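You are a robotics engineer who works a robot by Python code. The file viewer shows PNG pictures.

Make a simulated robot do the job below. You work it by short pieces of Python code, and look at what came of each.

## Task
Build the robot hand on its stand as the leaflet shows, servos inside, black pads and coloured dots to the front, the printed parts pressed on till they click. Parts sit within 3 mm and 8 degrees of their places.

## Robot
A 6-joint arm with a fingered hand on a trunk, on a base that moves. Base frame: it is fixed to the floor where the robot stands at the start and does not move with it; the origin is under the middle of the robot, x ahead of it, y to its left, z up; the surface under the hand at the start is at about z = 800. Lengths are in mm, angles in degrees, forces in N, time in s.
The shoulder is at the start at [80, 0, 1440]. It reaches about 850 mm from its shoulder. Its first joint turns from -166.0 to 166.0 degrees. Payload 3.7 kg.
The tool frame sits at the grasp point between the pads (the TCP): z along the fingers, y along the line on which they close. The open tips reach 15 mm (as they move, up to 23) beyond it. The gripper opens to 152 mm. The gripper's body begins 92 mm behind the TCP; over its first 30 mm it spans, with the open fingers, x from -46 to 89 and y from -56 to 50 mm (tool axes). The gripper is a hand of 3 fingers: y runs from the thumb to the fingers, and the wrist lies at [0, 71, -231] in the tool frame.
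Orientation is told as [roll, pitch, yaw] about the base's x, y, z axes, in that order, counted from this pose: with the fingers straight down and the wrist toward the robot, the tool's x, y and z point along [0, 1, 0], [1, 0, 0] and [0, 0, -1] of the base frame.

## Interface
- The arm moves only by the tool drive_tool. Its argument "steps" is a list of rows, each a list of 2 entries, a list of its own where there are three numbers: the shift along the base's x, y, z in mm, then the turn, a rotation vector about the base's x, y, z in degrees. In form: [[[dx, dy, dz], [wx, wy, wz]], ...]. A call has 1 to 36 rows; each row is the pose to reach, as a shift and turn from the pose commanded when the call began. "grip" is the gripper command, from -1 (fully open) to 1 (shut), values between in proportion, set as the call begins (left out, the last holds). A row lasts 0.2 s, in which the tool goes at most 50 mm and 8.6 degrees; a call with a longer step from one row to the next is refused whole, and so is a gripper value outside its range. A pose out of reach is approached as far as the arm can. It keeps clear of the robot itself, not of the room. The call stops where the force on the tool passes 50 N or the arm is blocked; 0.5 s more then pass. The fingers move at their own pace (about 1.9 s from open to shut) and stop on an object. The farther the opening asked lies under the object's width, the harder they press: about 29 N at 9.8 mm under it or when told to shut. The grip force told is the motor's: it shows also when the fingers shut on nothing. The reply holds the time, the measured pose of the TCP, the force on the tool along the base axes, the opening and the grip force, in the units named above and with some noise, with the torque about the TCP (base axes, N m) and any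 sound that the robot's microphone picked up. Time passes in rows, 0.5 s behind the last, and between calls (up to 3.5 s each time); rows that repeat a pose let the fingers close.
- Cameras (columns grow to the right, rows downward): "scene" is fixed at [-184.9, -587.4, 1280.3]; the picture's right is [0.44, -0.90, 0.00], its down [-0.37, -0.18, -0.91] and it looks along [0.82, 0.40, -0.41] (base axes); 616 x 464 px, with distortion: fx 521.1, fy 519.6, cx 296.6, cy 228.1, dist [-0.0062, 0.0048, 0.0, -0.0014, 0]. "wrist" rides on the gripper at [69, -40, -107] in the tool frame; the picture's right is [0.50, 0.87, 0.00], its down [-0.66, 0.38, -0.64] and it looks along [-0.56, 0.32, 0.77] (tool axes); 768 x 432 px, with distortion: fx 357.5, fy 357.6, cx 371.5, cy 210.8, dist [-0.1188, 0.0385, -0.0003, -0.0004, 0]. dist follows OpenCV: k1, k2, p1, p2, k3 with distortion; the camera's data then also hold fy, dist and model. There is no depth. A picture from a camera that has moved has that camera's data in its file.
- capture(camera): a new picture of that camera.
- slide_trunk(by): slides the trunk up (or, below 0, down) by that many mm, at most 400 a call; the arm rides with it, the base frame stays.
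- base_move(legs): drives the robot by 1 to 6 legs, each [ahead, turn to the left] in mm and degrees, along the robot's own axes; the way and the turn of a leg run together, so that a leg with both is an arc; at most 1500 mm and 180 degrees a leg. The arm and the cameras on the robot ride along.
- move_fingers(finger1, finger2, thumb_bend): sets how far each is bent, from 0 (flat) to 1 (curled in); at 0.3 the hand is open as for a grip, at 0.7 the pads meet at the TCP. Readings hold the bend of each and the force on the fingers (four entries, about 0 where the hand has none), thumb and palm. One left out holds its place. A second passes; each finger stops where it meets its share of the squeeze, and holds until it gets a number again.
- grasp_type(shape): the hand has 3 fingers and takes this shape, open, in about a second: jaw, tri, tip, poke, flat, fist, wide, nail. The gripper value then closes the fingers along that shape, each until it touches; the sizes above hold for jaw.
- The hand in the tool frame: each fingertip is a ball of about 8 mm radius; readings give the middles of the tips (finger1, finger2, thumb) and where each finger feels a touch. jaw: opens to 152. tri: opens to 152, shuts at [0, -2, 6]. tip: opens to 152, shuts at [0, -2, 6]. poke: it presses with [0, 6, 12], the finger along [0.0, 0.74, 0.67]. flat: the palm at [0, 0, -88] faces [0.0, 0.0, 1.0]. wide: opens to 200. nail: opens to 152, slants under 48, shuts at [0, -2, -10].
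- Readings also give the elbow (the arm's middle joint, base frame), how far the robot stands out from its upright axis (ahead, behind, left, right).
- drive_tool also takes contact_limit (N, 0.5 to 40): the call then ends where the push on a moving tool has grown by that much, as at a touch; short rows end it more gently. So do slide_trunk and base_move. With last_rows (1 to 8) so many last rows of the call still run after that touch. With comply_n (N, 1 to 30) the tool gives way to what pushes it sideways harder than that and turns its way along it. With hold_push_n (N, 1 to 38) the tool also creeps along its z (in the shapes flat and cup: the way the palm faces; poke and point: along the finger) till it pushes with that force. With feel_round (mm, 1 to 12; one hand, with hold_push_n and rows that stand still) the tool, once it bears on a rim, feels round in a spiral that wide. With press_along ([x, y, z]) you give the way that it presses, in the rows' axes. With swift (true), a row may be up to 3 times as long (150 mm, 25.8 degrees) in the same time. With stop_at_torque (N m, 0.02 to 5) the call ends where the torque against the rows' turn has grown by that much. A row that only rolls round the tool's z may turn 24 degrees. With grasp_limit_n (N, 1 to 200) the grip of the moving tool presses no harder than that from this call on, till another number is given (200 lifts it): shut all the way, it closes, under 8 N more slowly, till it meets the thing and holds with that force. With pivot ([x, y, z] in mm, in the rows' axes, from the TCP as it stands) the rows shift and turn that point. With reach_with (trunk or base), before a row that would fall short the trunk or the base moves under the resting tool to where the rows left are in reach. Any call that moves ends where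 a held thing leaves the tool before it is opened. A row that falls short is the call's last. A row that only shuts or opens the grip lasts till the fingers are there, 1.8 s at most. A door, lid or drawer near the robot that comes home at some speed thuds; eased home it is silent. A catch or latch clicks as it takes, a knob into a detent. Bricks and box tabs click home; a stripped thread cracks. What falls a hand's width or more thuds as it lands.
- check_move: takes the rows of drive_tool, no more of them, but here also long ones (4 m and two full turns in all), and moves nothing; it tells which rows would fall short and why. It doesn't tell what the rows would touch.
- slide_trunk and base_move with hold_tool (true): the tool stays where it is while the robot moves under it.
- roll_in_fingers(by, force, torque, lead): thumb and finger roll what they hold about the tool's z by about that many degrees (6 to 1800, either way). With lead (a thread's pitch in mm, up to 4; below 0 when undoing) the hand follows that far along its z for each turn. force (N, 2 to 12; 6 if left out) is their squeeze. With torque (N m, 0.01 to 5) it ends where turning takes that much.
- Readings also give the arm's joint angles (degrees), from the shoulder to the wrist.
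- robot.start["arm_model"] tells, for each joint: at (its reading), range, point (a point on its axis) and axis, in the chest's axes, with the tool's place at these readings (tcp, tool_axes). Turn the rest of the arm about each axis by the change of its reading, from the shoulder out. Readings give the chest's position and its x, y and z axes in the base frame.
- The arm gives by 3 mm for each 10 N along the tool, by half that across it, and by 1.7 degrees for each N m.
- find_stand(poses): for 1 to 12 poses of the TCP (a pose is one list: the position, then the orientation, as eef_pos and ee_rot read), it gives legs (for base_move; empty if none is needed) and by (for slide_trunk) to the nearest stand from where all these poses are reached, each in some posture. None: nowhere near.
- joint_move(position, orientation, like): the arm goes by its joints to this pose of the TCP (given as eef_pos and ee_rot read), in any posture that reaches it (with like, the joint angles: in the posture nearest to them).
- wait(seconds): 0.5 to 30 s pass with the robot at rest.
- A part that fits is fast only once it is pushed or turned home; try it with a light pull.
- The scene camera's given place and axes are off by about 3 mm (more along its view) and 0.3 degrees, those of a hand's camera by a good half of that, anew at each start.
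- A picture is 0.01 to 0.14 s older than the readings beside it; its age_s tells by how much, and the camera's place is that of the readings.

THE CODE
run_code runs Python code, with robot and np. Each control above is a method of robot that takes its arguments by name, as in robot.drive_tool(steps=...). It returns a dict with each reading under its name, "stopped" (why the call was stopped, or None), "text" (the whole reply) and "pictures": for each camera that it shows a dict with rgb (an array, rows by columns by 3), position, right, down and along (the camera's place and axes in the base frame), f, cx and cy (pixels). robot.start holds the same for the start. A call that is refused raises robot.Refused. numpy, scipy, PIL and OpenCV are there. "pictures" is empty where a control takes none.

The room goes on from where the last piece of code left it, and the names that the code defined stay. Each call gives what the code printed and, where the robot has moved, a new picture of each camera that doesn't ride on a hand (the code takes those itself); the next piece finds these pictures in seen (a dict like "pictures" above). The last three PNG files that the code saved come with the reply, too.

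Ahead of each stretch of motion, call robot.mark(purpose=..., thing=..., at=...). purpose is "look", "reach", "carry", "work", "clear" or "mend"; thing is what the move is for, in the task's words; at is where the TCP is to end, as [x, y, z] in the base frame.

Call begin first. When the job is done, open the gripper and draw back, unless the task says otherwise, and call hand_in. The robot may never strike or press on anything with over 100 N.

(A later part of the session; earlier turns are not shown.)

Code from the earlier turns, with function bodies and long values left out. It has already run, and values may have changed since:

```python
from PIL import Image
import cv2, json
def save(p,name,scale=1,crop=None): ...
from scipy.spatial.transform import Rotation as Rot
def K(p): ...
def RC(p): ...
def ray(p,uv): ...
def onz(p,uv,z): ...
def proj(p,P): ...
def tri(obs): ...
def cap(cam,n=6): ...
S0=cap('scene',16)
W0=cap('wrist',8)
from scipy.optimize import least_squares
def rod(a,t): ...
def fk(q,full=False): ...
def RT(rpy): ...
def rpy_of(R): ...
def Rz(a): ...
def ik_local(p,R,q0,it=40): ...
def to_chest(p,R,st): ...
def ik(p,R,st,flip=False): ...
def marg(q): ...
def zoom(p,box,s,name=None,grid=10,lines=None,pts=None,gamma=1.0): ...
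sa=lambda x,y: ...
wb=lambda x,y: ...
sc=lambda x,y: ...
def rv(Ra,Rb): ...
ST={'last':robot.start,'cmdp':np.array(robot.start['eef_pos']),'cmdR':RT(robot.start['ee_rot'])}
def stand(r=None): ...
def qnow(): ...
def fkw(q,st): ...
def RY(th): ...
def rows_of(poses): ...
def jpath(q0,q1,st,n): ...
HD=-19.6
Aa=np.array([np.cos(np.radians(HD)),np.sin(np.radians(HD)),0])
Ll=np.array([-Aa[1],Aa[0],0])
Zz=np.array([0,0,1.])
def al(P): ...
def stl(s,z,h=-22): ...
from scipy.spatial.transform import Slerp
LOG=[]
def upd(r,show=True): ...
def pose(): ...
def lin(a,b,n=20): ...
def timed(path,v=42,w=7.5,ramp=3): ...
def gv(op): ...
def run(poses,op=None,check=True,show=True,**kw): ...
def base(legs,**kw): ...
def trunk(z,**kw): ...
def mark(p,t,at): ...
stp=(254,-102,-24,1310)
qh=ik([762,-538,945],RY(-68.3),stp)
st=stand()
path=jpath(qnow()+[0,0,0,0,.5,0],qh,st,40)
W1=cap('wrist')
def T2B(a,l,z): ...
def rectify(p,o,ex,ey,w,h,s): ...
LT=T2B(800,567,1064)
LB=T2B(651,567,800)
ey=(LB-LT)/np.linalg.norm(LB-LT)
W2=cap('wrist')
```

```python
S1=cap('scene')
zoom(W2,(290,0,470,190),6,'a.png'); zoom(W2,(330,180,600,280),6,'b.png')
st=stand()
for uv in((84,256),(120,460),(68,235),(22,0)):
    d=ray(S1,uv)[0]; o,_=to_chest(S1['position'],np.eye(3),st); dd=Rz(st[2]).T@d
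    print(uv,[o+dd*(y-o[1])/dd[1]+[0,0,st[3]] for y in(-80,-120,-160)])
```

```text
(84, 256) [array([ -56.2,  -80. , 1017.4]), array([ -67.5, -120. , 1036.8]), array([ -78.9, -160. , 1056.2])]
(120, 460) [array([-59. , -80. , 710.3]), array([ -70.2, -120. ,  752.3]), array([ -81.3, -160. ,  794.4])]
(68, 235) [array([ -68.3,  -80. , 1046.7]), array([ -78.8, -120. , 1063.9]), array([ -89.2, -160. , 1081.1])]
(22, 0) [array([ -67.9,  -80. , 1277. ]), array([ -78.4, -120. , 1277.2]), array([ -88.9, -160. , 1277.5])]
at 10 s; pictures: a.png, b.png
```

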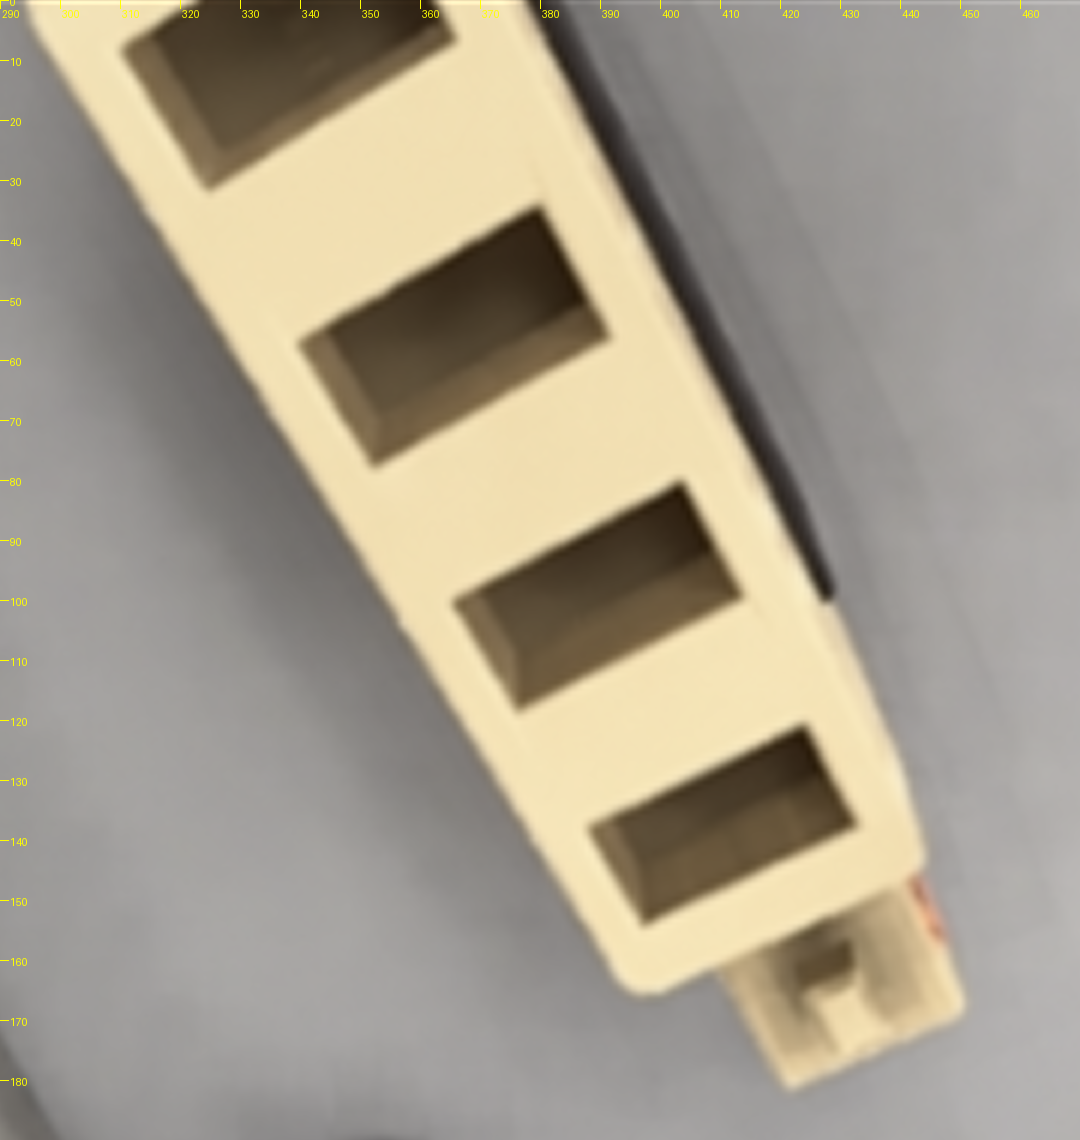

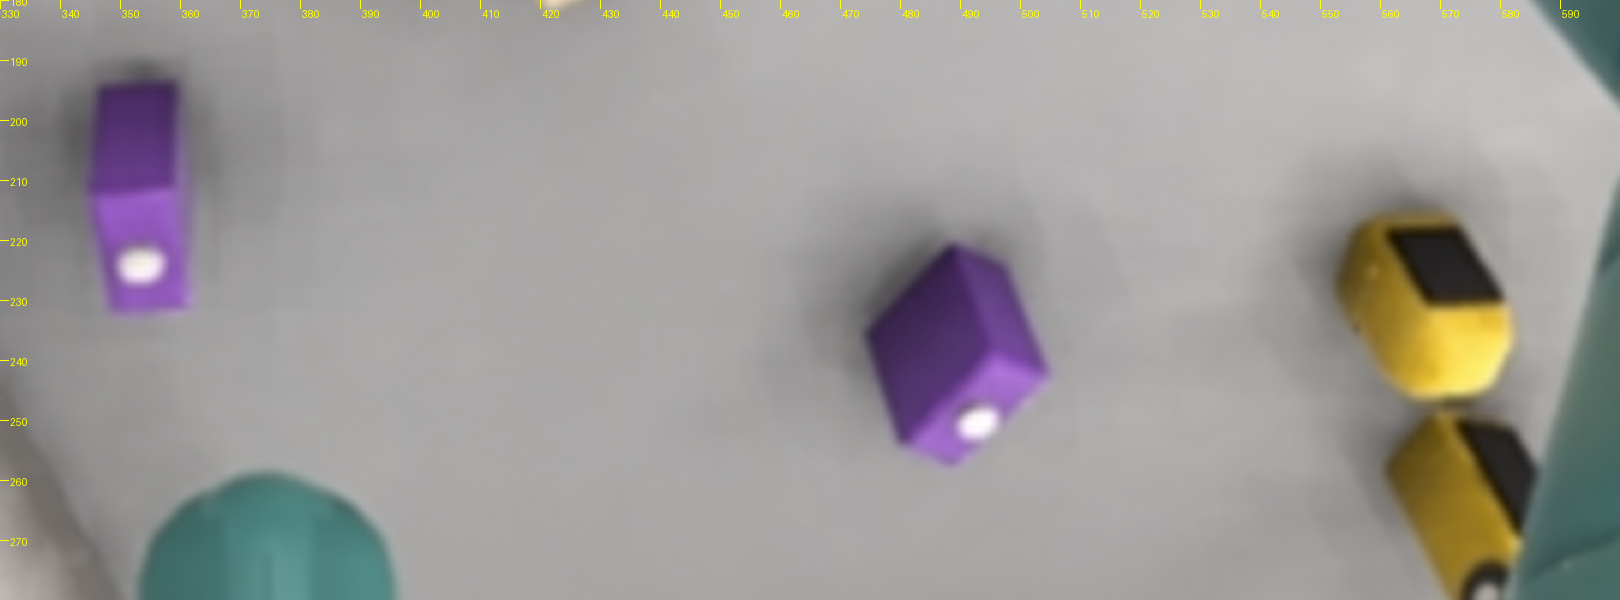

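```python
from scipy.ndimage import map_coordinates, gaussian_filter
CAL={'wrist':np.zeros(6),'scene':np.zeros(6)}
def kind(p): return 'wrist' if p['rgb'].shape[1]==768 else 'scene'
def corr(p,c=None,extra=None):
    c=CAL[kind(p)] if c is None else c
    R=RC(p); q=dict(p); pos=p['position']+R.T@c[:3]; R=Rot.from_rotvec(np.radians(c[3:6])).as_matrix()@R
    if extra is not None:
        pos=pos+extra[:3]; R=R@Rot.from_rotvec(np.radians(extra[3:])).as_matrix().T
    q['position']=pos; q['right'],q['down'],q['along']=R; return q
def fproj(p,P):
    c=(P-p['position'])@np.array([p['right'],p['down'],p['along']]).T
    x=c[:,0]/c[:,2];y=c[:,1]/c[:,2];k1,k2,p1,p2,k3=p['dist'];r2=x*x+y*y;f=1+k1*r2+k2*r2*r2
    return np.c_[p['f']*(x*f+2*p1*x*y+p2*(r2+2*x*x))+p['cx'],p['fy']*(y*f+p1*(r2+2*y*y)+2*p2*x*y)+p['cy']]
def robmask(p):
    if 'mask' not in p:
        a=p['f32']; r,g,b=a[...,0],a[...,1],a[...,2]
        m=(g>1.25*r+4)&(b>1.2*r+4)&(b>0.8*g)&(b<1.25*g)
        p['mask']=cv2.dilate(cv2.morphologyEx(m.astype(np.uint8),cv2.MORPH_OPEN,np.ones((3,3))),np.ones((7,7)))
    return p['mask']
# a model gives edges: (A,B,n1,n2): seen if either face normal looks at the camera
def poly(P,n): P=np.array(P,float); return [(P[i],P[(i+1)%len(P)],n,n) for i in range(len(P))]
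def rect(c,u,v,n): c,u,v=map(np.array,(c,u,v)); return poly([c+u+v,c-u+v,c-u-v,c+u-v],n)
def circ(c,u,v,n,k=12): t=np.arange(k)*2*np.pi/k; return poly(np.array(c)+np.outer(np.cos(t),u)+np.outer(np.sin(t),v),n)
X_,Y_,Z_=np.eye(3)
def boxe(c,h):
    E=[];c=np.array(c,float)
    for i in range(3):
        j,k=(i+1)%3,(i+2)%3;I=np.eye(3)
        for s in(1,-1):
            for t in(1,-1):
                o=c+s*h[j]*I[j]+t*h[k]*I[k]; E.append((o-h[i]*I[i],o+h[i]*I[i],s*I[j],t*I[k]))
    return E
def place(E,o,R):
    E=np.array([[e[0],e[1],e[2],e[3]] for e in E],float)@R.T; E[:,:2]+=o; return E
def find_edges(p,pc,E,w,step=2.0,thr=4):
    mid=(E[:,0]+E[:,1])/2; v=pc['position']-mid; v/=np.linalg.norm(v,axis=1,keepdims=True)
    vis=(np.maximum((v*E[:,2]).sum(1),(v*E[:,3]).sum(1))>0.12)&(-v@pc['along']>0.55)
    a=fproj(pc,E[:,0]);b=fproj(pc,E[:,1]); idx=[];ts=[]
    for i in np.where(vis)[0]:
        L=np.linalg.norm(b[i]-a[i]); n=int(min(25,max(1,(L-3)/step)))
        m=min(.5,1.8/max(L,1e-3))
        for t in (np.linspace(m,1-m,n) if n>1 else [.5]): idx.append(i);ts.append(t)
    if not idx: return None
    idx=np.array(idx);ts=np.array(ts)
    P=E[idx,0]+(E[idx,1]-E[idx,0])*ts[:,None]; u=fproj(pc,P); d=fproj(pc,P+(E[idx,1]-E[idx,0])*.01)-u; d/=np.linalg.norm(d,axis=1,keepdims=True); n=np.c_[-d[:,1],d[:,0]]
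    H,W=p['rgb'].shape[:2]; ok=(u[:,0]>3)&(u[:,0]<W-4)&(u[:,1]>3)&(u[:,1]<H-4)
    ok[ok]&=robmask(p)[u[ok,1].round().astype(int),u[ok,0].round().astype(int)]==0
    s=np.arange(-w-1,w+1.01,.25); Q=u[:,None]+s[None,:,None]*n[:,None]
    if 'lin' not in p: p['lin']=p['f32']
    prof=np.stack([map_coordinates(p['lin'][...,c],[Q[...,1],Q[...,0]],order=1,mode='nearest') for c in range(3)],-1)
    from scipy.ndimage import gaussian_filter1d
    g=np.linalg.norm(gaussian_filter1d(prof,2.2,axis=1,order=1,mode='nearest'),axis=2)*4
    loc=(g[:,1:-1]>=g[:,:-2])&(g[:,1:-1]>=g[:,2:])&(np.abs(s[1:-1])<=w)
    sc=np.where(loc,g[:,1:-1]*np.exp(-.5*(s[1:-1]/(w*.7))**2),0); k=sc.argmax(1)+1; ar=np.arange(len(k))
    ok&=(sc.max(1)>0)&(g[ar,k]>thr)
    den=g[ar,k-1]-2*g[ar,k]+g[ar,k+1]; off=s[k]+.25*.5*(g[ar,k-1]-g[ar,k+1])/np.where(np.abs(den)<1e-6,-1,den)
    return idx[ok],ts[ok],(u+off[:,None]*n)[ok],n[ok],np.minimum(1,g[ar,k]/20)[ok]
def efit(x0,views,prior=None,ws=(5,3,2,1.5,1.5),verbose=True):
    """views(x) -> list of (picture, corrected camera, edges)"""
    x=np.array(x0,float)
    for w in ws:
        ob=[find_edges(p,pc,E,w) for p,pc,E in views(x)]
        def res(y,split=False):
            out=[]
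            for (p,pc,E),o in zip(views(y),ob):
                if o is None or len(o[0])==0: out.append(np.zeros(0));continue
                i,t,u,n,wt=o; out.append(((fproj(pc,E[i,0]+(E[i,1]-E[i,0])*t[:,None])-u)*n).sum(1)*wt)
            if split: return out
            if prior: out.append(prior(y))
            return np.concatenate(out)
        x=least_squares(res,x,loss='soft_l1',f_scale=0.3,x_scale=1.0,max_nfev=25,diff_step=None).x
    if verbose: print('fit',[(len(r),round(float(np.median(np.abs(r))),2) if len(r) else 0) for r in res(x,True)])
    return x
def show(p,E,name=None,s=None,pad=12,gamma=1.0,size=700,pc=None):
    pc=pc or corr(p); mid=(E[:,0]+E[:,1])/2; v=pc['position']-mid
    vis=np.maximum((v*E[:,2]).sum(1),(v*E[:,3]).sum(1))>0
    u=fproj(pc,E[:,:2].reshape(-1,3)); H,W=p['rgb'].shape[:2]
    box=(max(0,u[:,0].min()-pad),max(0,u[:,1].min()-pad),min(W,u[:,0].max()+pad),min(H,u[:,1].max()+pad))
    s=s or size/max(box[2]-box[0],box[3]-box[1])
    return zoom(pc,box,s,name,grid=0,lines=[np.linspace(e[0],e[1],4) for e in E[vis]],gamma=gamma)
def sheet(ims,name,cols=3):
    w=max(i.width for i in ims);h=max(i.height for i in ims);rows=-(-len(ims)//cols)
    o=Image.new('RGB',(w*min(cols,len(ims)),h*rows))
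    for k,i in enumerate(ims): o.paste(i,(k%cols*w,k//cols*h))
    o.save(name)
# part frame: x front, y = to the right as seen from the front, z up
def m_palm(H=62,pitch=27,pw=14,pl=26,padw=64,pz0=20,pz1=45,padx=17):
    E=[]
    for k in range(4): E+=rect([0,(k-1.5)*pitch,H],X_*pl/2,Y_*pw/2,Z_)
    return E+rect([padx,0,(pz0+pz1)/2],Y_*padw/2,Z_*(pz1-pz0)/2,X_)
def m_servo(a=22,b=10,h=26): return boxe([0,0,h/2],[a/2,b/2,h/2])
def m_stand(ph=9,ch=36,cr=29,bx=41,by=66):
    E=rect([0,0,ph],X_*50,Y_*75,Z_)+circ([0,0,ch],X_*cr,Y_*cr,Z_,24)
    for s in(1,-1):
        for t in(1,-1): E+=circ([s*bx,t*by,ph+.5],X_*4.5,Y_*4.5,Z_,8)
    return E
wa=lambda x,y:np.array([290+x/6,y/6]); wb=lambda x,y:np.array([330+x/6,180+y/6])
print(onz(W2,[wa(297,343),wa(373,469),wa(612,339),wa(541,203),wa(586,828),wa(643,927),wa(859,826),wa(806,722)],862))
print(tri([(S0,(452.5,229.5)),(W2,wb(141,265))]),tri([(W0,(698.8,120.8)),(W2,wb(978,423))]))
print(onz(W2,[wb(89,192),wb(176,188),wb(190,307),wb(108,312),wb(996,352),wb(1049,376),wb(953,466),wb(901,443)],826))
w1=lambda x,y:np.array([410+x/8,y/8]); s1=lambda x,y:np.array([200+x/14,235+y/14])
print(tri([(S0,s1(160,419)),(W1,w1(671,989))]),tri([(S0,s1(72,433)),(W1,w1(712,1049))]),tri([(S0,s1(735,272)),(W1,w1(712,458))]),tri([(S0,s1(552,195)),(W1,w1(622,757))]))
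```

```text
[[ 765.9 -561.   862. ]
 [ 767.8 -548.3  862. ]
 [ 744.2 -544.6  862. ]
 [ 742.3 -557.3  862. ]
 [ 774.2 -507.5  862. ]
 [ 776.3 -494.8  862. ]
 [ 752.5 -491.2  862. ]
 [ 750.6 -503.9  862. ]]
(array([ 853.7, -444.6,  830.9]), [array([0.4, 0.5]), array([0.5, 1.4])]) (array([ 776.4, -336.7,  826.3]), [array([-1.6, -0.2]), array([-0.2,  1.7])])
[[ 853.  -457.6  826. ]
 [ 843.1 -450.8  826. ]
 [ 855.6 -432.1  826. ]
 [ 865.6 -438.6  826. ]
 [ 766.5 -350.9  826. ]
 [ 762.2 -341.1  826. ]
 [ 782.7 -331.9  826. ]
 [ 786.8 -341.9  826. ]]
(array([531.5, -56.2, 811.4]), [array([-0.1, -0.1]), array([-0.1, -0.2])]) (array([525.8, -44.9, 809.7]), [array([-0.4, -0.3]), array([-0.3, -0.7])]) (array([ 534. , -146.7,  853. ]), [array([-0.1, -0.1]), array([-0.1, -0.3])]) (array([ 545.8, -111.8,  851.1]), [array([-0.1, -0. ]), array([-0.1, -0.1])])
at 10 s; pictures: none, as the robot has not moved
```

```python
def m_stand(ph=10,ch=36,cr=29,bx=41,by=66,pt=50,tx=7,ty0=19,ty1=11,bh=1,px=50,py=75):
    E=rect([0,0,ph],X_*px,Y_*py,Z_)+circ([0,0,ch],X_*cr,Y_*cr,Z_,24)
    for s in(1,-1):
        for t in(1,-1): E+=circ([s*bx,t*by,ph+bh],X_*4.5,Y_*4.5,Z_,8)
    E+=poly([[tx,ty0,pt],[tx,-ty0,pt],[-tx,-ty1,pt],[-tx,ty1,pt]],Z_)
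    return E
PR={}
def addp(n,v,sig): PR[n]=(np.atleast_1d(np.array(v,float)),np.broadcast_to(np.array(sig,float),np.atleast_1d(v).shape))
def pack(): return np.concatenate([v[0] for v in PR.values()]),np.concatenate([v[1] for v in PR.values()])
def unpack(x):
    o={};i=0
    for n,v in PR.items(): o[n]=x[i:i+len(v[0])];i+=len(v[0])
    return o
addp('cw',np.zeros(6),[2,2,2,.2,.2,.2]);addp('cs',np.zeros(6),[3,3,5,.3,.3,.3]);addp('tz',800,3)
for n in('W0','W1','W2'): addp(n,np.zeros(6),[.3,.3,.3,.03,.03,.03] if n!='W2' else [1,1,.5,.05,.05,.1])
addp('palm',[761.5,-539.5,171.3],10);addp('pd',[62,27,13,24,64,20,45,17],3)
addp('sv1',[775.5,-340,24],10);addp('sv2',[854,-445,56],10);addp('sv3',[481.5,-547,107],10);addp('sv4',[338,-424,110],20);addp('sd',[22.5,11.5,26],3)
addp('stand',[549,-131,160.4],10);addp('td',[10,38,29,41,66,51,6.5,18,11,1,50,75],[3,3,3,3,3,3,3,3,3,.5,3,3])
def objs(o):
    z=o['tz'][0]; D={}
    f=lambda n,E: place(E,[o[n][0],o[n][1],z],Rz(o[n][2]))
    D['palm']=f('palm',m_palm(*o['pd'])); D['stand']=f('stand',m_stand(*o['td']))
    for n in('sv1','sv2','sv3','sv4'): D[n]=f(n,m_servo(*o['sd']))
    return D
VW=[('S0',S0,['palm','stand','sv1','sv2','sv3','sv4']),('W0',W0,['palm','sv1','sv3']),('W1',W1,['stand']),('W2',W2,['palm','sv1','sv2'])]
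def views(x):
    o=unpack(x);D=objs(o)
    return [(p,corr(p,o['cs']) if n[0]=='S' else corr(p,o['cw'],o[n]),np.concatenate([D[k] for k in ks])) for n,p,ks in VW]
x0,sg=pack()
import time;t=time.time()
x=efit(x0,views,lambda y:(y-x0)/sg*.7,ws=(4,3,3,2,2,1.5));print(time.time()-t)
o=unpack(x)
with np.printoptions(precision=2):
    for k,v in o.items(): print(k,v)
D=objs(o); V=views(x)
sheet([show(p,D[k],pc=V[i][1],size=400,pad=5) for i,(n,p,ks) in enumerate(VW) for k in ks],'a.png',5)
```

```text
fit [(322, 0.19), (179, 0.15), (161, 0.13), (290, 0.1)]
10.88349986076355
cw [-0.14 -1.2  -0.08  0.46  0.14 -0.01]
cs [ 1.47 -2.04  0.14  0.09  0.1  -0.36]
tz [799.9]
W0 [-0.01  0.   -0.01 -0.    0.    0.  ]
W1 [ 0.01 -0.01  0.01  0.    0.   -0.  ]
W2 [-0.09  0.19 -0.04  0.    0.   -0.05]
palm [ 762.85 -539.87  170.94]
pd [61.3  27.24 12.84 24.47 63.72 20.2  45.16 19.31]
sv1 [ 776.77 -338.89   24.8 ]
sv2 [ 856.73 -443.21   57.32]
sv3 [ 480.61 -547.21  105.66]
sv4 [ 337.95 -421.22  118.06]
sd [22.84 11.76 25.28]
stand [ 549.02 -129.94  160.17]
td [10.07 38.73 31.74 41.13 66.28 51.16  7.94 17.42  9.54  1.25 49.97 75.32]
at 10 s; pictures: none, as the robot has not moved
```

View /workdir/runs/start0/a.png

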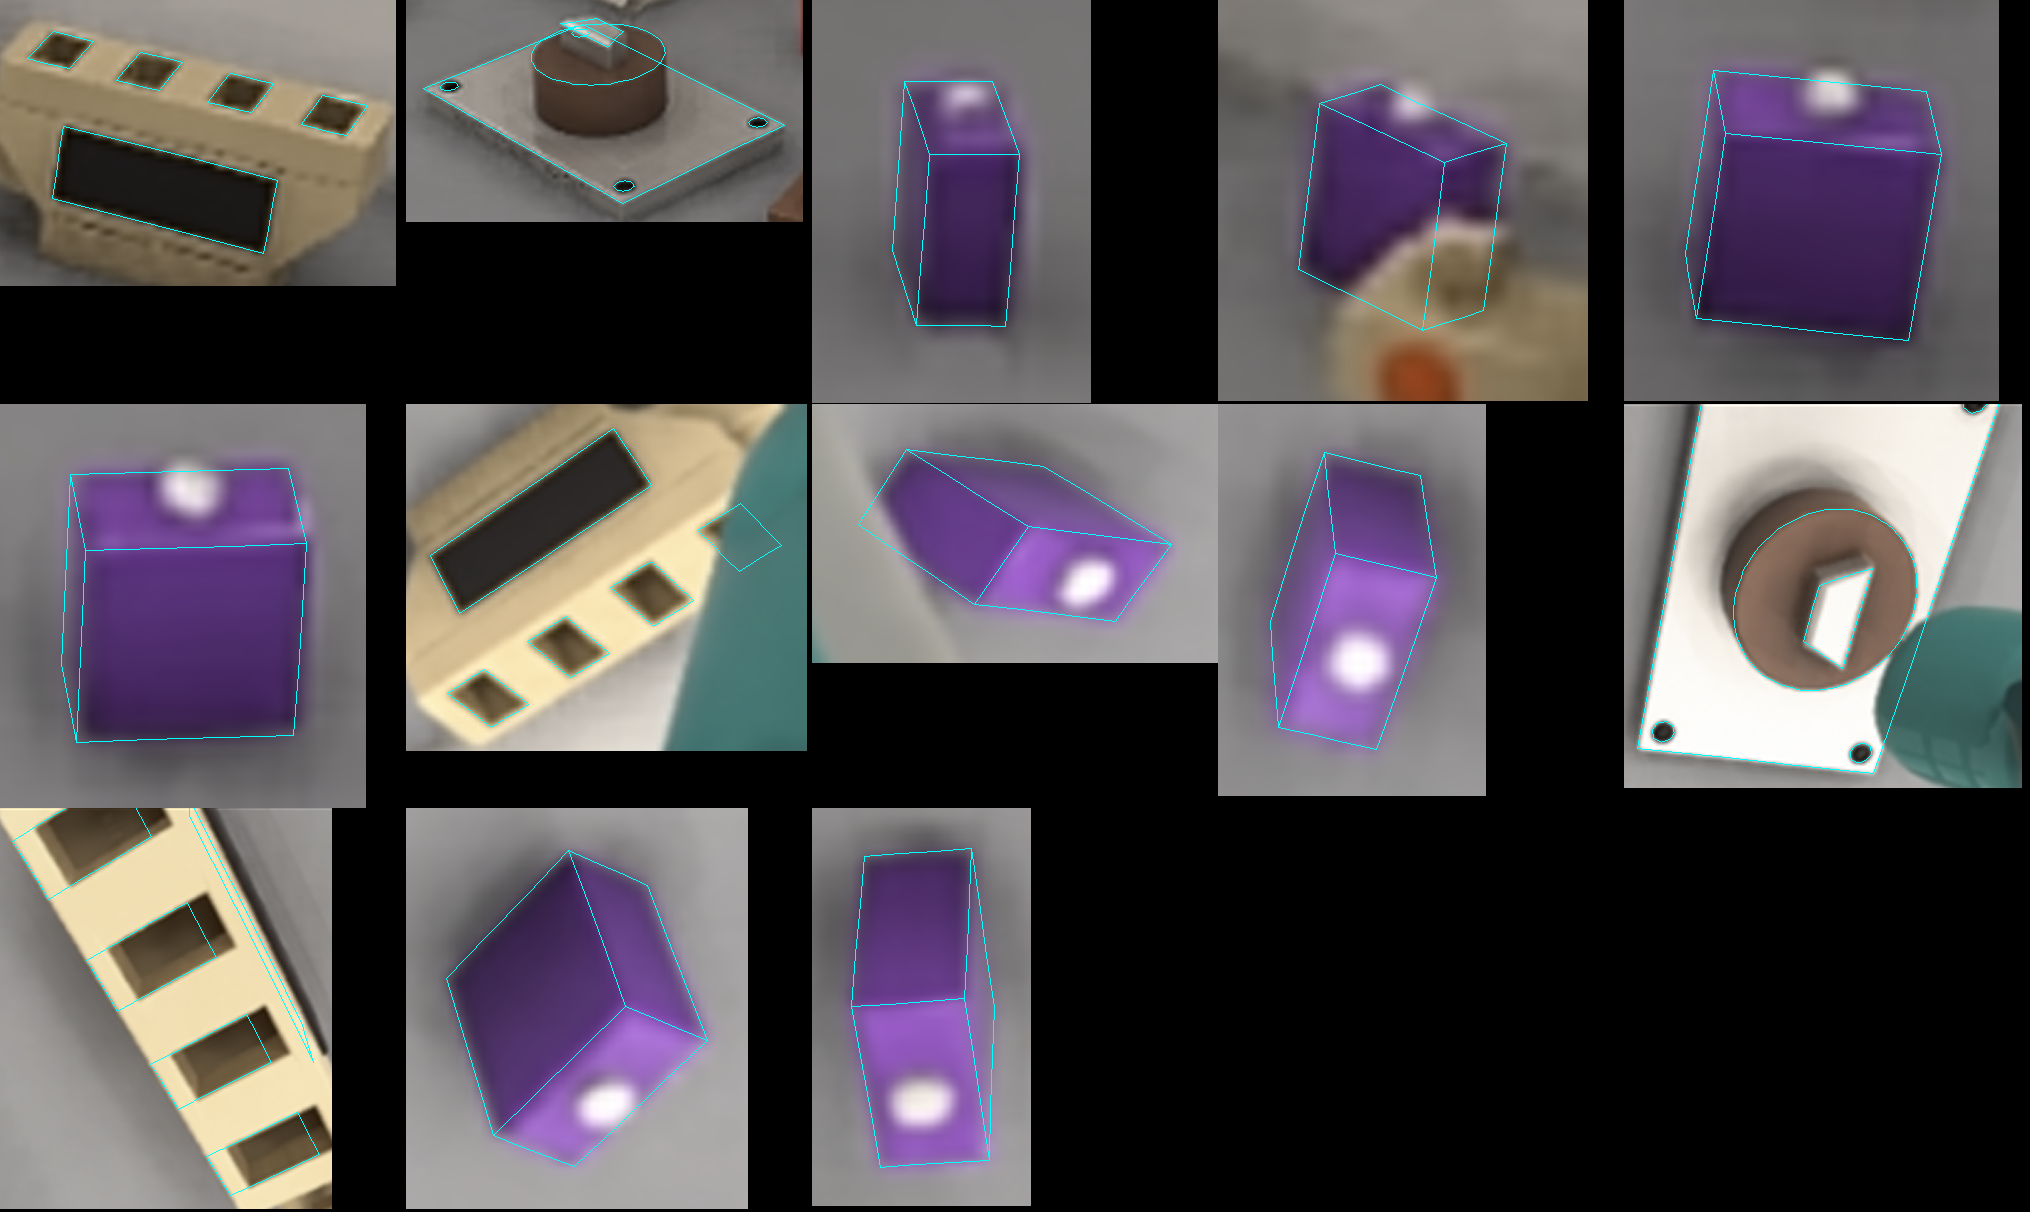

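```python
def ptres(y):
    o=unpack(y); V=views(y); H,pi,pw,pl=o['pd'][:4]; Rp=Rz(o['palm'][2]); op=np.array([o['palm'][0],o['palm'][1],o['tz'][0]])
    P=[];U=[]
    for k,cs in ((2,[(297,343),(373,469),(612,339),(541,203)]),(1,[(452,602),(518,712),(744,596),(683,479)]),(0,[(586,828),(643,927),(859,826),(806,722)])):
        for (sx,sy),c in zip(((-1,1),(-1,-1),(1,-1),(1,1)),cs): P.append(op+Rp@[sx*pl/2,(k-1.5)*pi+sy*pw/2,H]);U.append(wa(*c))
    return (fproj(V[3][1],np.array(P))-np.array(U)).ravel()*5
x=efit(x,views,lambda y:np.r_[(y-x0)/sg*.7,ptres(y)*3],ws=(1,2,2))
x=efit(x,views,lambda y:(y-x0)/sg*.7,ws=(2,2,1.5))
o=unpack(x)
with np.printoptions(precision=2):
    for k,v in o.items(): print(k,v)
D=objs(o); V=views(x)
sheet([show(p,D[k],pc=V[i][1],size=500,pad=5) for i,(n,p,ks) in enumerate(VW) for k in ks if k in('palm','stand','sv1')],'fit1.png',4)
```

```text
fit [(329, 0.17), (180, 0.14), (162, 0.13), (316, 0.12)]
fit [(320, 0.16), (180, 0.13), (162, 0.14), (316, 0.08)]
cw [-1.48  0.4   0.37  0.17  0.05 -0.14]
cs [ 0.48 -0.47  0.57  0.02  0.06 -0.3 ]
tz [799.74]
W0 [-0.02 -0.01 -0.02  0.    0.   -0.  ]
W1 [-0.   -0.02  0.01  0.   -0.    0.  ]
W2 [0.13 0.4  0.01 0.01 0.   0.01]
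palm [ 759.01 -539.35  170.98]
pd [63.25 27.01 12.72 23.73 63.58 21.08 45.98 17.12]
sv1 [ 777.63 -338.84   24.81]
sv2 [ 857.59 -443.2    57.32]
sv3 [ 479.98 -547.    105.63]
sv4 [ 337.28 -421.11  118.2 ]
sd [22.82 11.76 25.28]
stand [ 549.2  -129.78  160.06]
td [ 9.54 38.16 31.82 41.23 66.18 50.55  7.97 17.46  9.7   1.22 50.14 75.18]
at 10 s; pictures: fit1.png
```

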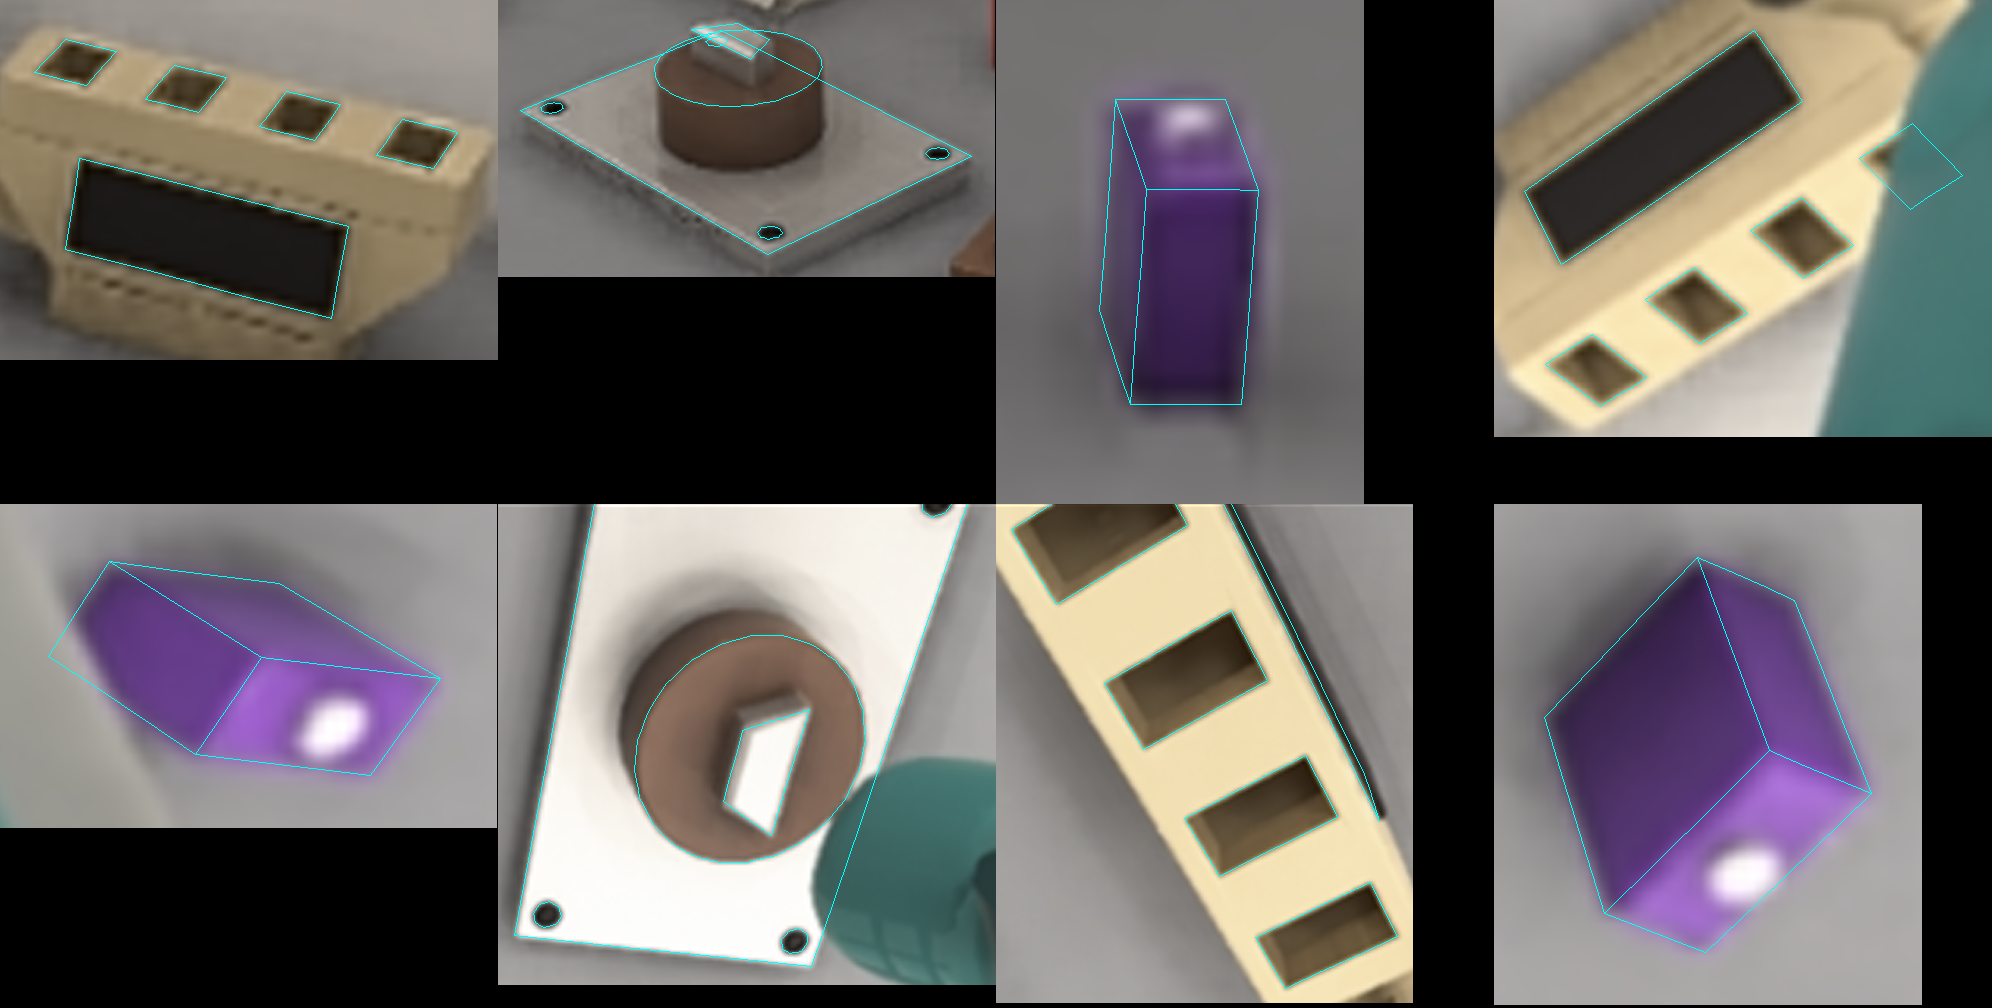

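```python
CAL['wrist']=o['cw'].copy();CAL['scene']=o['cs'].copy(); O=dict(o); TZ=799.8
def dirv(a): return np.array([np.cos(np.radians(a)),np.sin(np.radians(a)),0])
pp=np.array([O['palm'][0],O['palm'][1],TZ]); ph=O['palm'][2]
g=pp-8*dirv(ph)+[0,0,53]; Rg=RY(ph+120)
mark('reach','palm',g)
a=(g+[0,0,40],Rg)
run(timed(lin(pose(),a)+lin(a,(g,Rg)),v=25),op=80)
W3=cap('wrist');print(g)
r=run([(g,Rg)]*2,op=0,check=False); print(r['text'])
W4=cap('wrist'); sheet([Image.fromarray(W3['rgb']),Image.fromarray(W4['rgb'])],'w.png',2)
```

```text
t 12.1 pos [766.2, -541.2, 851.7] rot [0.2, -0.2, 111.0] F [0.0, -0.9, 0.0] T [0.0, 0.01, -0.01] w 79.4 gf 0.0 ff [0.0, 0.0, 0.1, 0.1, 0.0, 0.1] stop None
   >> ["joints allow a turn about the tool's z of: [30.0, -20.0]"]
[ 766.9 -540.6  852.8]
t 13.0 pos [766.5, -540.4, 853.6] rot [0.0, 0.0, 110.8] F [0.0, 0.3, 0.4] T [0.02, -0.02, -0.02] w 59.8 gf 0.1 ff [0.0, 0.0, 0.0, 0.0, 0.0, 0.0] stop None
   >> ["joints allow a turn about the tool's z of: [30.0, -20.0]"]
time: 13.0
eef_pos: [766.5, -540.4, 853.6]
ee_rot: [0.0, 0.0, 110.8]
force: [0.0, 0.3, 0.4]
ft_torque: [0.02, -0.02, -0.02]
gripper_width: 59.8
gripper_force: 0.1
shape: jaw
bend: [0.54, 0.54, 0.55]
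finger forces: [0.0, 0.0, 0.0, 0.0, 0.0, 0.0]
fingertips: [[34.3, 20.5, 6.1], [-34.5, 19.9, 5.9], [0.0, -38.4, 6.4]]
joint angles: [16.2, 46.5, 0.0, 47.5, -21.5, -59.5, -145.2]
elbow: [537.8, -308.5, 1099.8]
joints allow a turn about the tool's z of: [30.0, -20.0]
trunk travel left (down, up): [-670.0, 170.0]
robot x, y, heading: [252.8, -99.9, -23.5]
stands out: [705.0, 268.0, 304.0, 307.0]
chest position: [256.0, -100.8, 1309.3]
chest axes: [[0.9171, -0.3986, -0.0002], [0.3986, 0.9171, 0.0001], [0.0001, -0.0001, 1.0]]
at 13 s; pictures: scene, w.png
```

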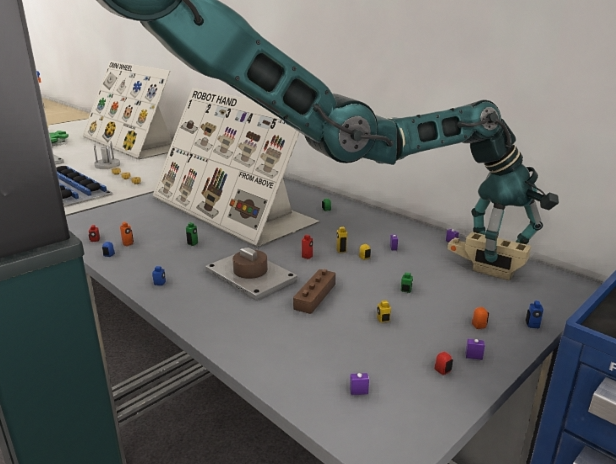

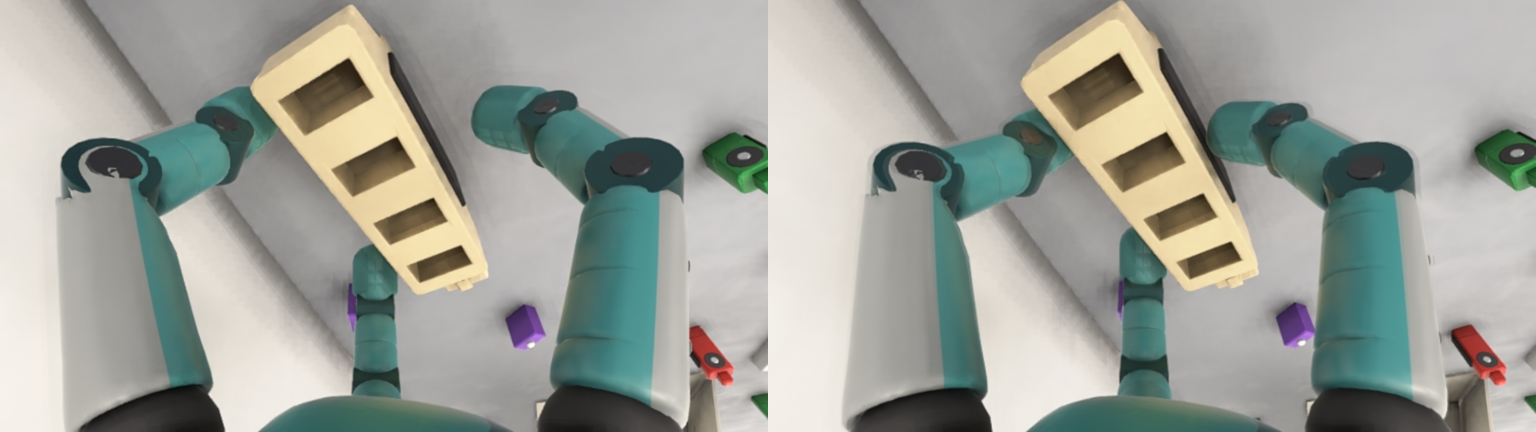

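```python
r=upd(robot.wait(seconds=0.5)); print(r['text'])
W4=cap('wrist'); save(W4,'w.png',2)
```

```text
t 13.7 pos [766.5, -540.4, 853.6] rot [0.0, 0.0, 110.8] F [0.8, -0.5, 0.0] T [-0.01, 0.01, -0.02] w 42.8 gf 15.3 ff [1.4, 0.3, 0.0, 0.0, 1.4, 0.0] stop None
   >> ['mean force: [0.01, -0.06, 0.38]', 'touch: [[24.7, 13.8, 7.7], -, [6.2, -23.5, 7.1]]']
time: 13.7
eef_pos: [766.5, -540.4, 853.6]
ee_rot: [0.0, 0.0, 110.8]
force: [0.8, -0.5, 0.0]
mean force: [0.01, -0.06, 0.38]
ft_torque: [-0.01, 0.01, -0.02]
gripper_width: 42.8
gripper_force: 15.3
shape: jaw
bend: [0.55, 0.58, 0.61]
finger forces: [1.4, 0.3, 0.0, 0.0, 1.4, 0.0]
fingertips: [[31.1, 18.4, 6.3], [-26.7, 15.9, 6.3], [-0.2, -28.3, 7.2]]
touch: [[24.7, 13.8, 7.7], -, [6.2, -23.5, 7.1]]
joint angles: [16.2, 46.5, 0.0, 47.5, -21.5, -59.5, -145.2]
elbow: [537.8, -308.5, 1099.8]
trunk travel left (down, up): [-670.0, 170.0]
robot x, y, heading: [252.8, -99.9, -23.5]
stands out: [701.0, 268.0, 304.0, 307.0]
chest position: [256.1, -100.8, 1309.3]
chest axes: [[0.9171, -0.3986, -0.0002], [0.3986, 0.9171, 0.0], [0.0001, -0.0001, 1.0]]
at 14 s; pictures: scene, w.png
```

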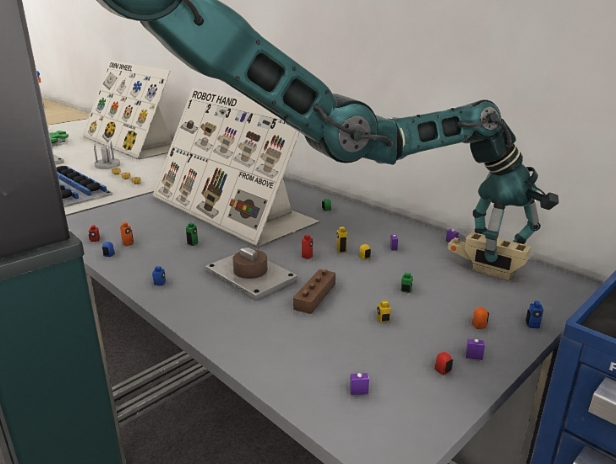

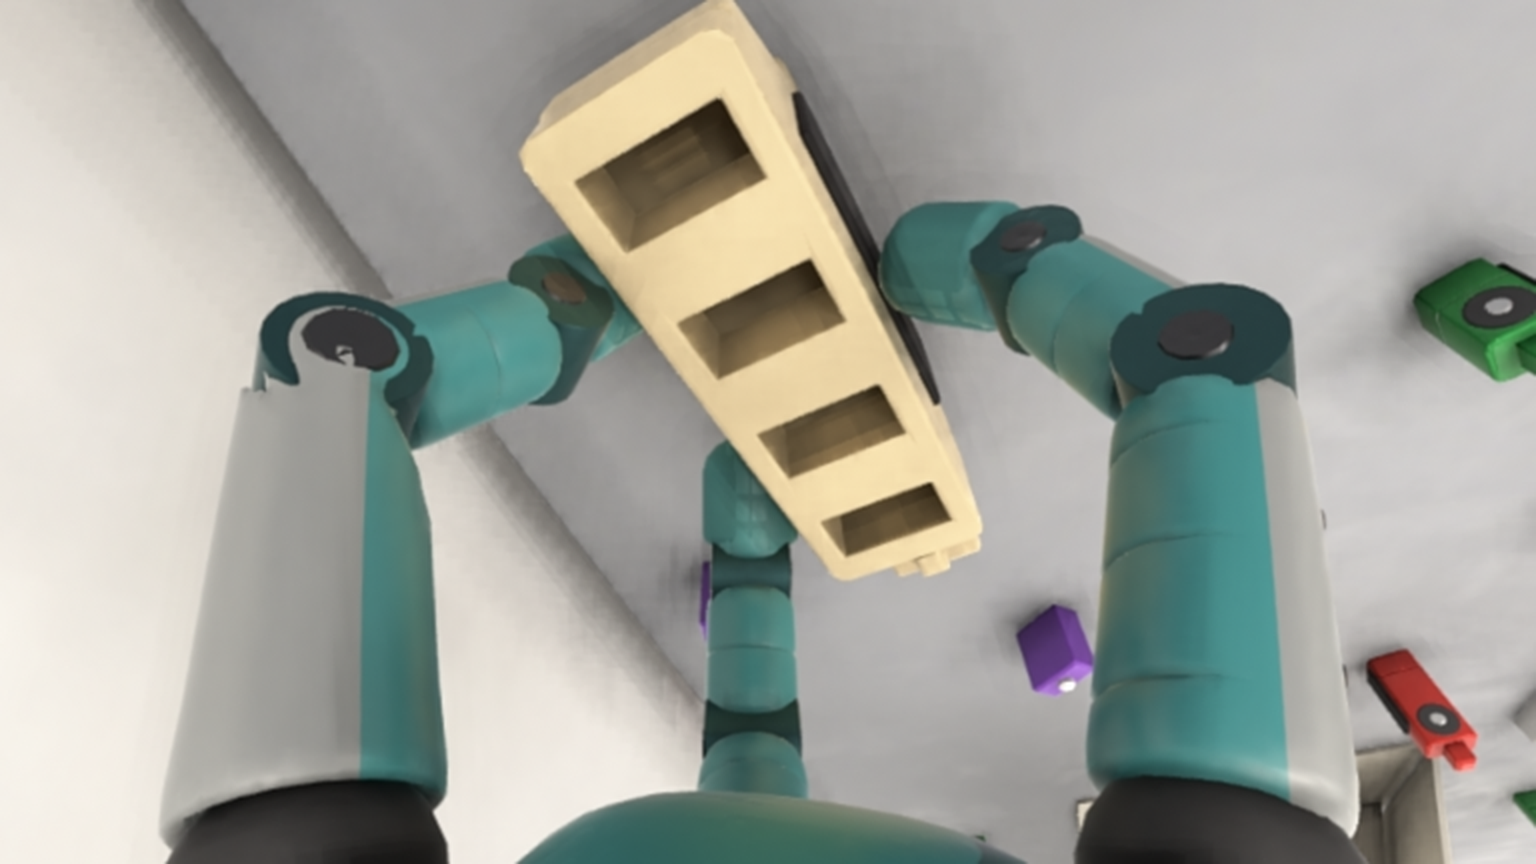

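```python
r=upd(robot.wait(seconds=1.0)); print(r['fingertips'],r['bend'])
W4=cap('wrist'); save(W4,'w.png',2)
```

```text
t 14.7 pos [766.3, -540.7, 853.6] rot [0.0, 0.0, 110.8] F [-0.2, -0.4, -0.1] T [0.05, 0.01, 0.01] w 39.9 gf 20.4 ff [26.2, 13.6, 0.0, 0.0, 12.4, 0.0] stop None
   >> ['mean force: [-0.1, 0.12, 0.21]', 'touch: [[28.7, 17.2, 6.2], [-9.1, 11.5, 8.9], [5.0, -14.2, 1.9]]']
[[33.3, 18.6, 6.5], [-13.5, 8.0, 1.7], [0.3, -17.1, 2.2]] [0.54, 0.68, 0.62]
at 15 s; pictures: scene, w.png
```

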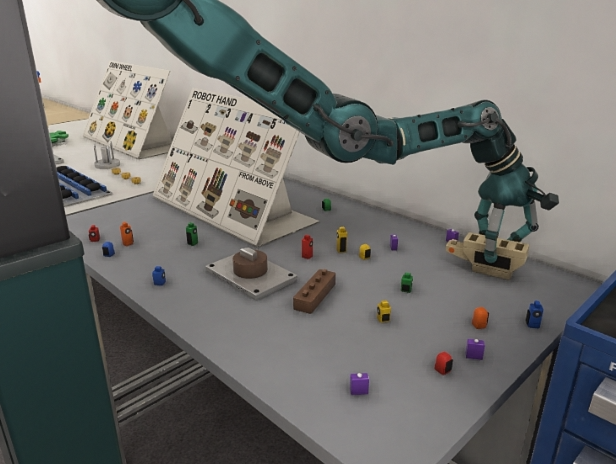

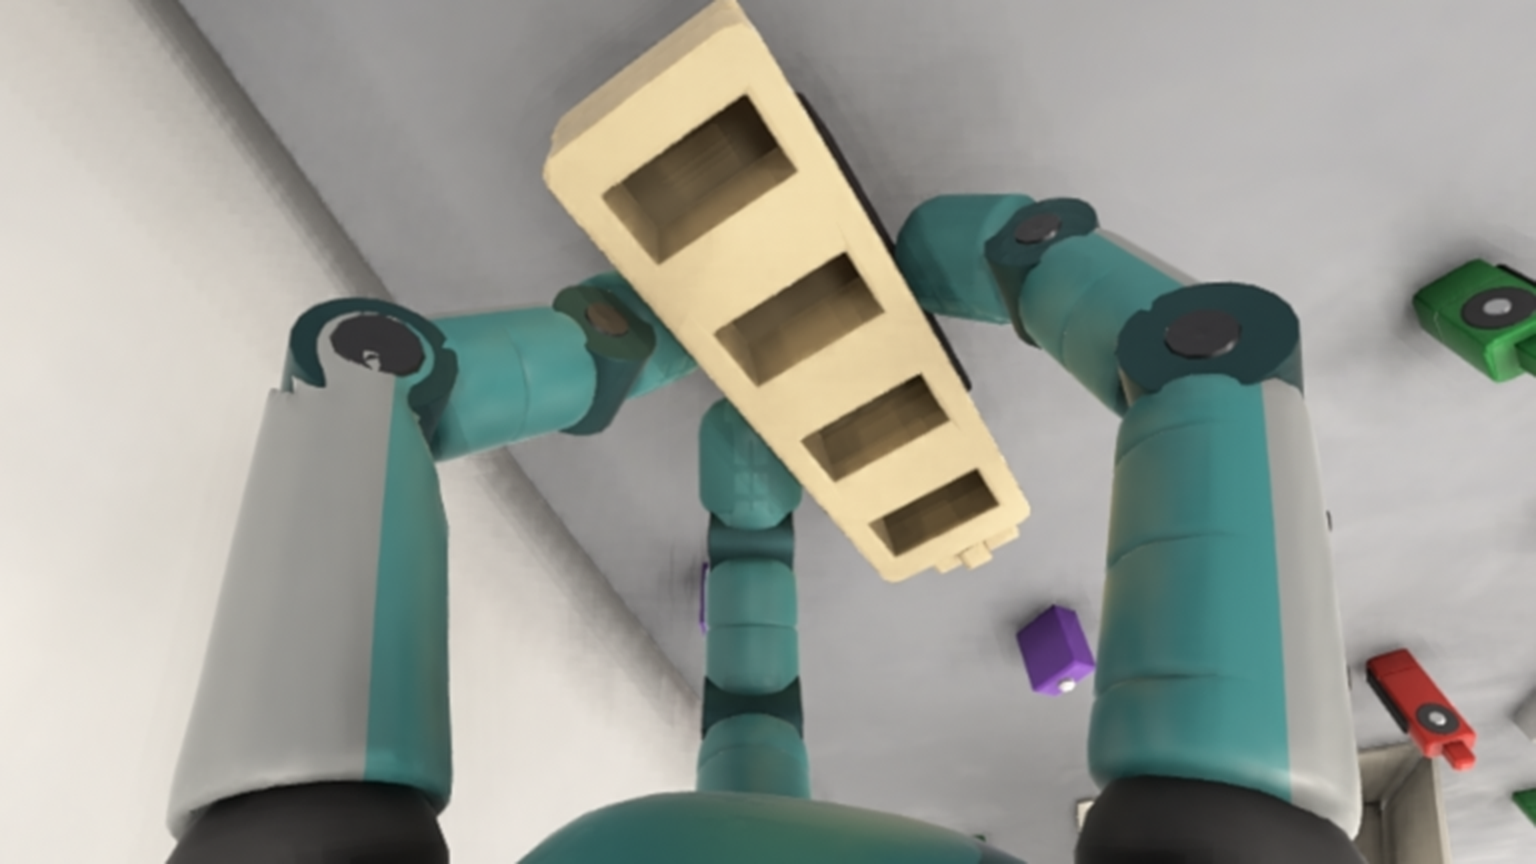

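```python
def P6(x): return np.array(x[:3]),Rot.from_rotvec(np.radians([x[3],x[4],0])).as_matrix()@Rz(x[5])
def fit6(model,x0,pics,sig=(20,20,20,20,20,20),ws=(6,4,3,2,1.5),verbose=True):
    pcs=[corr(p) for p in pics]; x0=np.array(x0,float); sig=np.array(sig,float)
    M=np.array([[e[0],e[1],e[2],e[3]] for e in model],float)
    def vw(x):
        o_,R=P6(x); E=M@R.T; E[:,:2]+=o_; return [(p,pc,E) for p,pc in zip(pics,pcs)]
    return efit(x0,vw,lambda y:(y-x0)/sig*.5,ws=ws,verbose=verbose)
def pnp(p,Pm,U,x0):
    pc=corr(p);Pm=np.array(Pm,float)
    f=lambda x:(fproj(pc,Pm@P6(x)[1].T+P6(x)[0])-np.array(U)).ravel()
    s=least_squares(f,x0); print('pnp rms',np.sqrt(np.mean(s.fun**2))); return s.x
PD=O['pd']; MP=m_palm(*PD)
def pock(k): return [[sx*PD[3]/2,(k-1.5)*PD[1]+sy*PD[2]/2,PD[0]] for sx,sy in((-1,1),(-1,-1),(1,-1),(1,1))]
U=np.array([(602,196),(659,264),(797,171),(748,94),(714,333),(757,386),(884,311),(848,252),(801,442),(835,481),(949,418),(922,374),(868,524),(896,555),(999,504),(978,469)])/2-.25
xp=pnp(W4,pock(3)+pock(2)+pock(1)+pock(0),U,[759,-539,800,0,0,171]);print(xp)
S2=cap('scene')
xp=fit6(MP[:16],xp,[W4],ws=(2,1.5));print(xp)
xp2=fit6(MP,xp,[W4,S2],ws=(2,1.5));print(xp2)
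sheet([show(W4,place(MP,*P6(xp2))),show(S2,place(MP,*P6(xp2)),pad=20)],'fit.png')
```

```text
pnp rms 0.48730051369089983
[ 757.2 -539.1  802.6   -1.8   -5.8  173.7]
fit [(314, 0.13)]
[ 757.6 -539.4  802.9   -1.8   -6.   173.7]
fit [(315, 0.14), (47, 0.36)]
[ 757.7 -539.2  802.8   -1.7   -6.1  173.7]
at 15 s; pictures: fit.png
```

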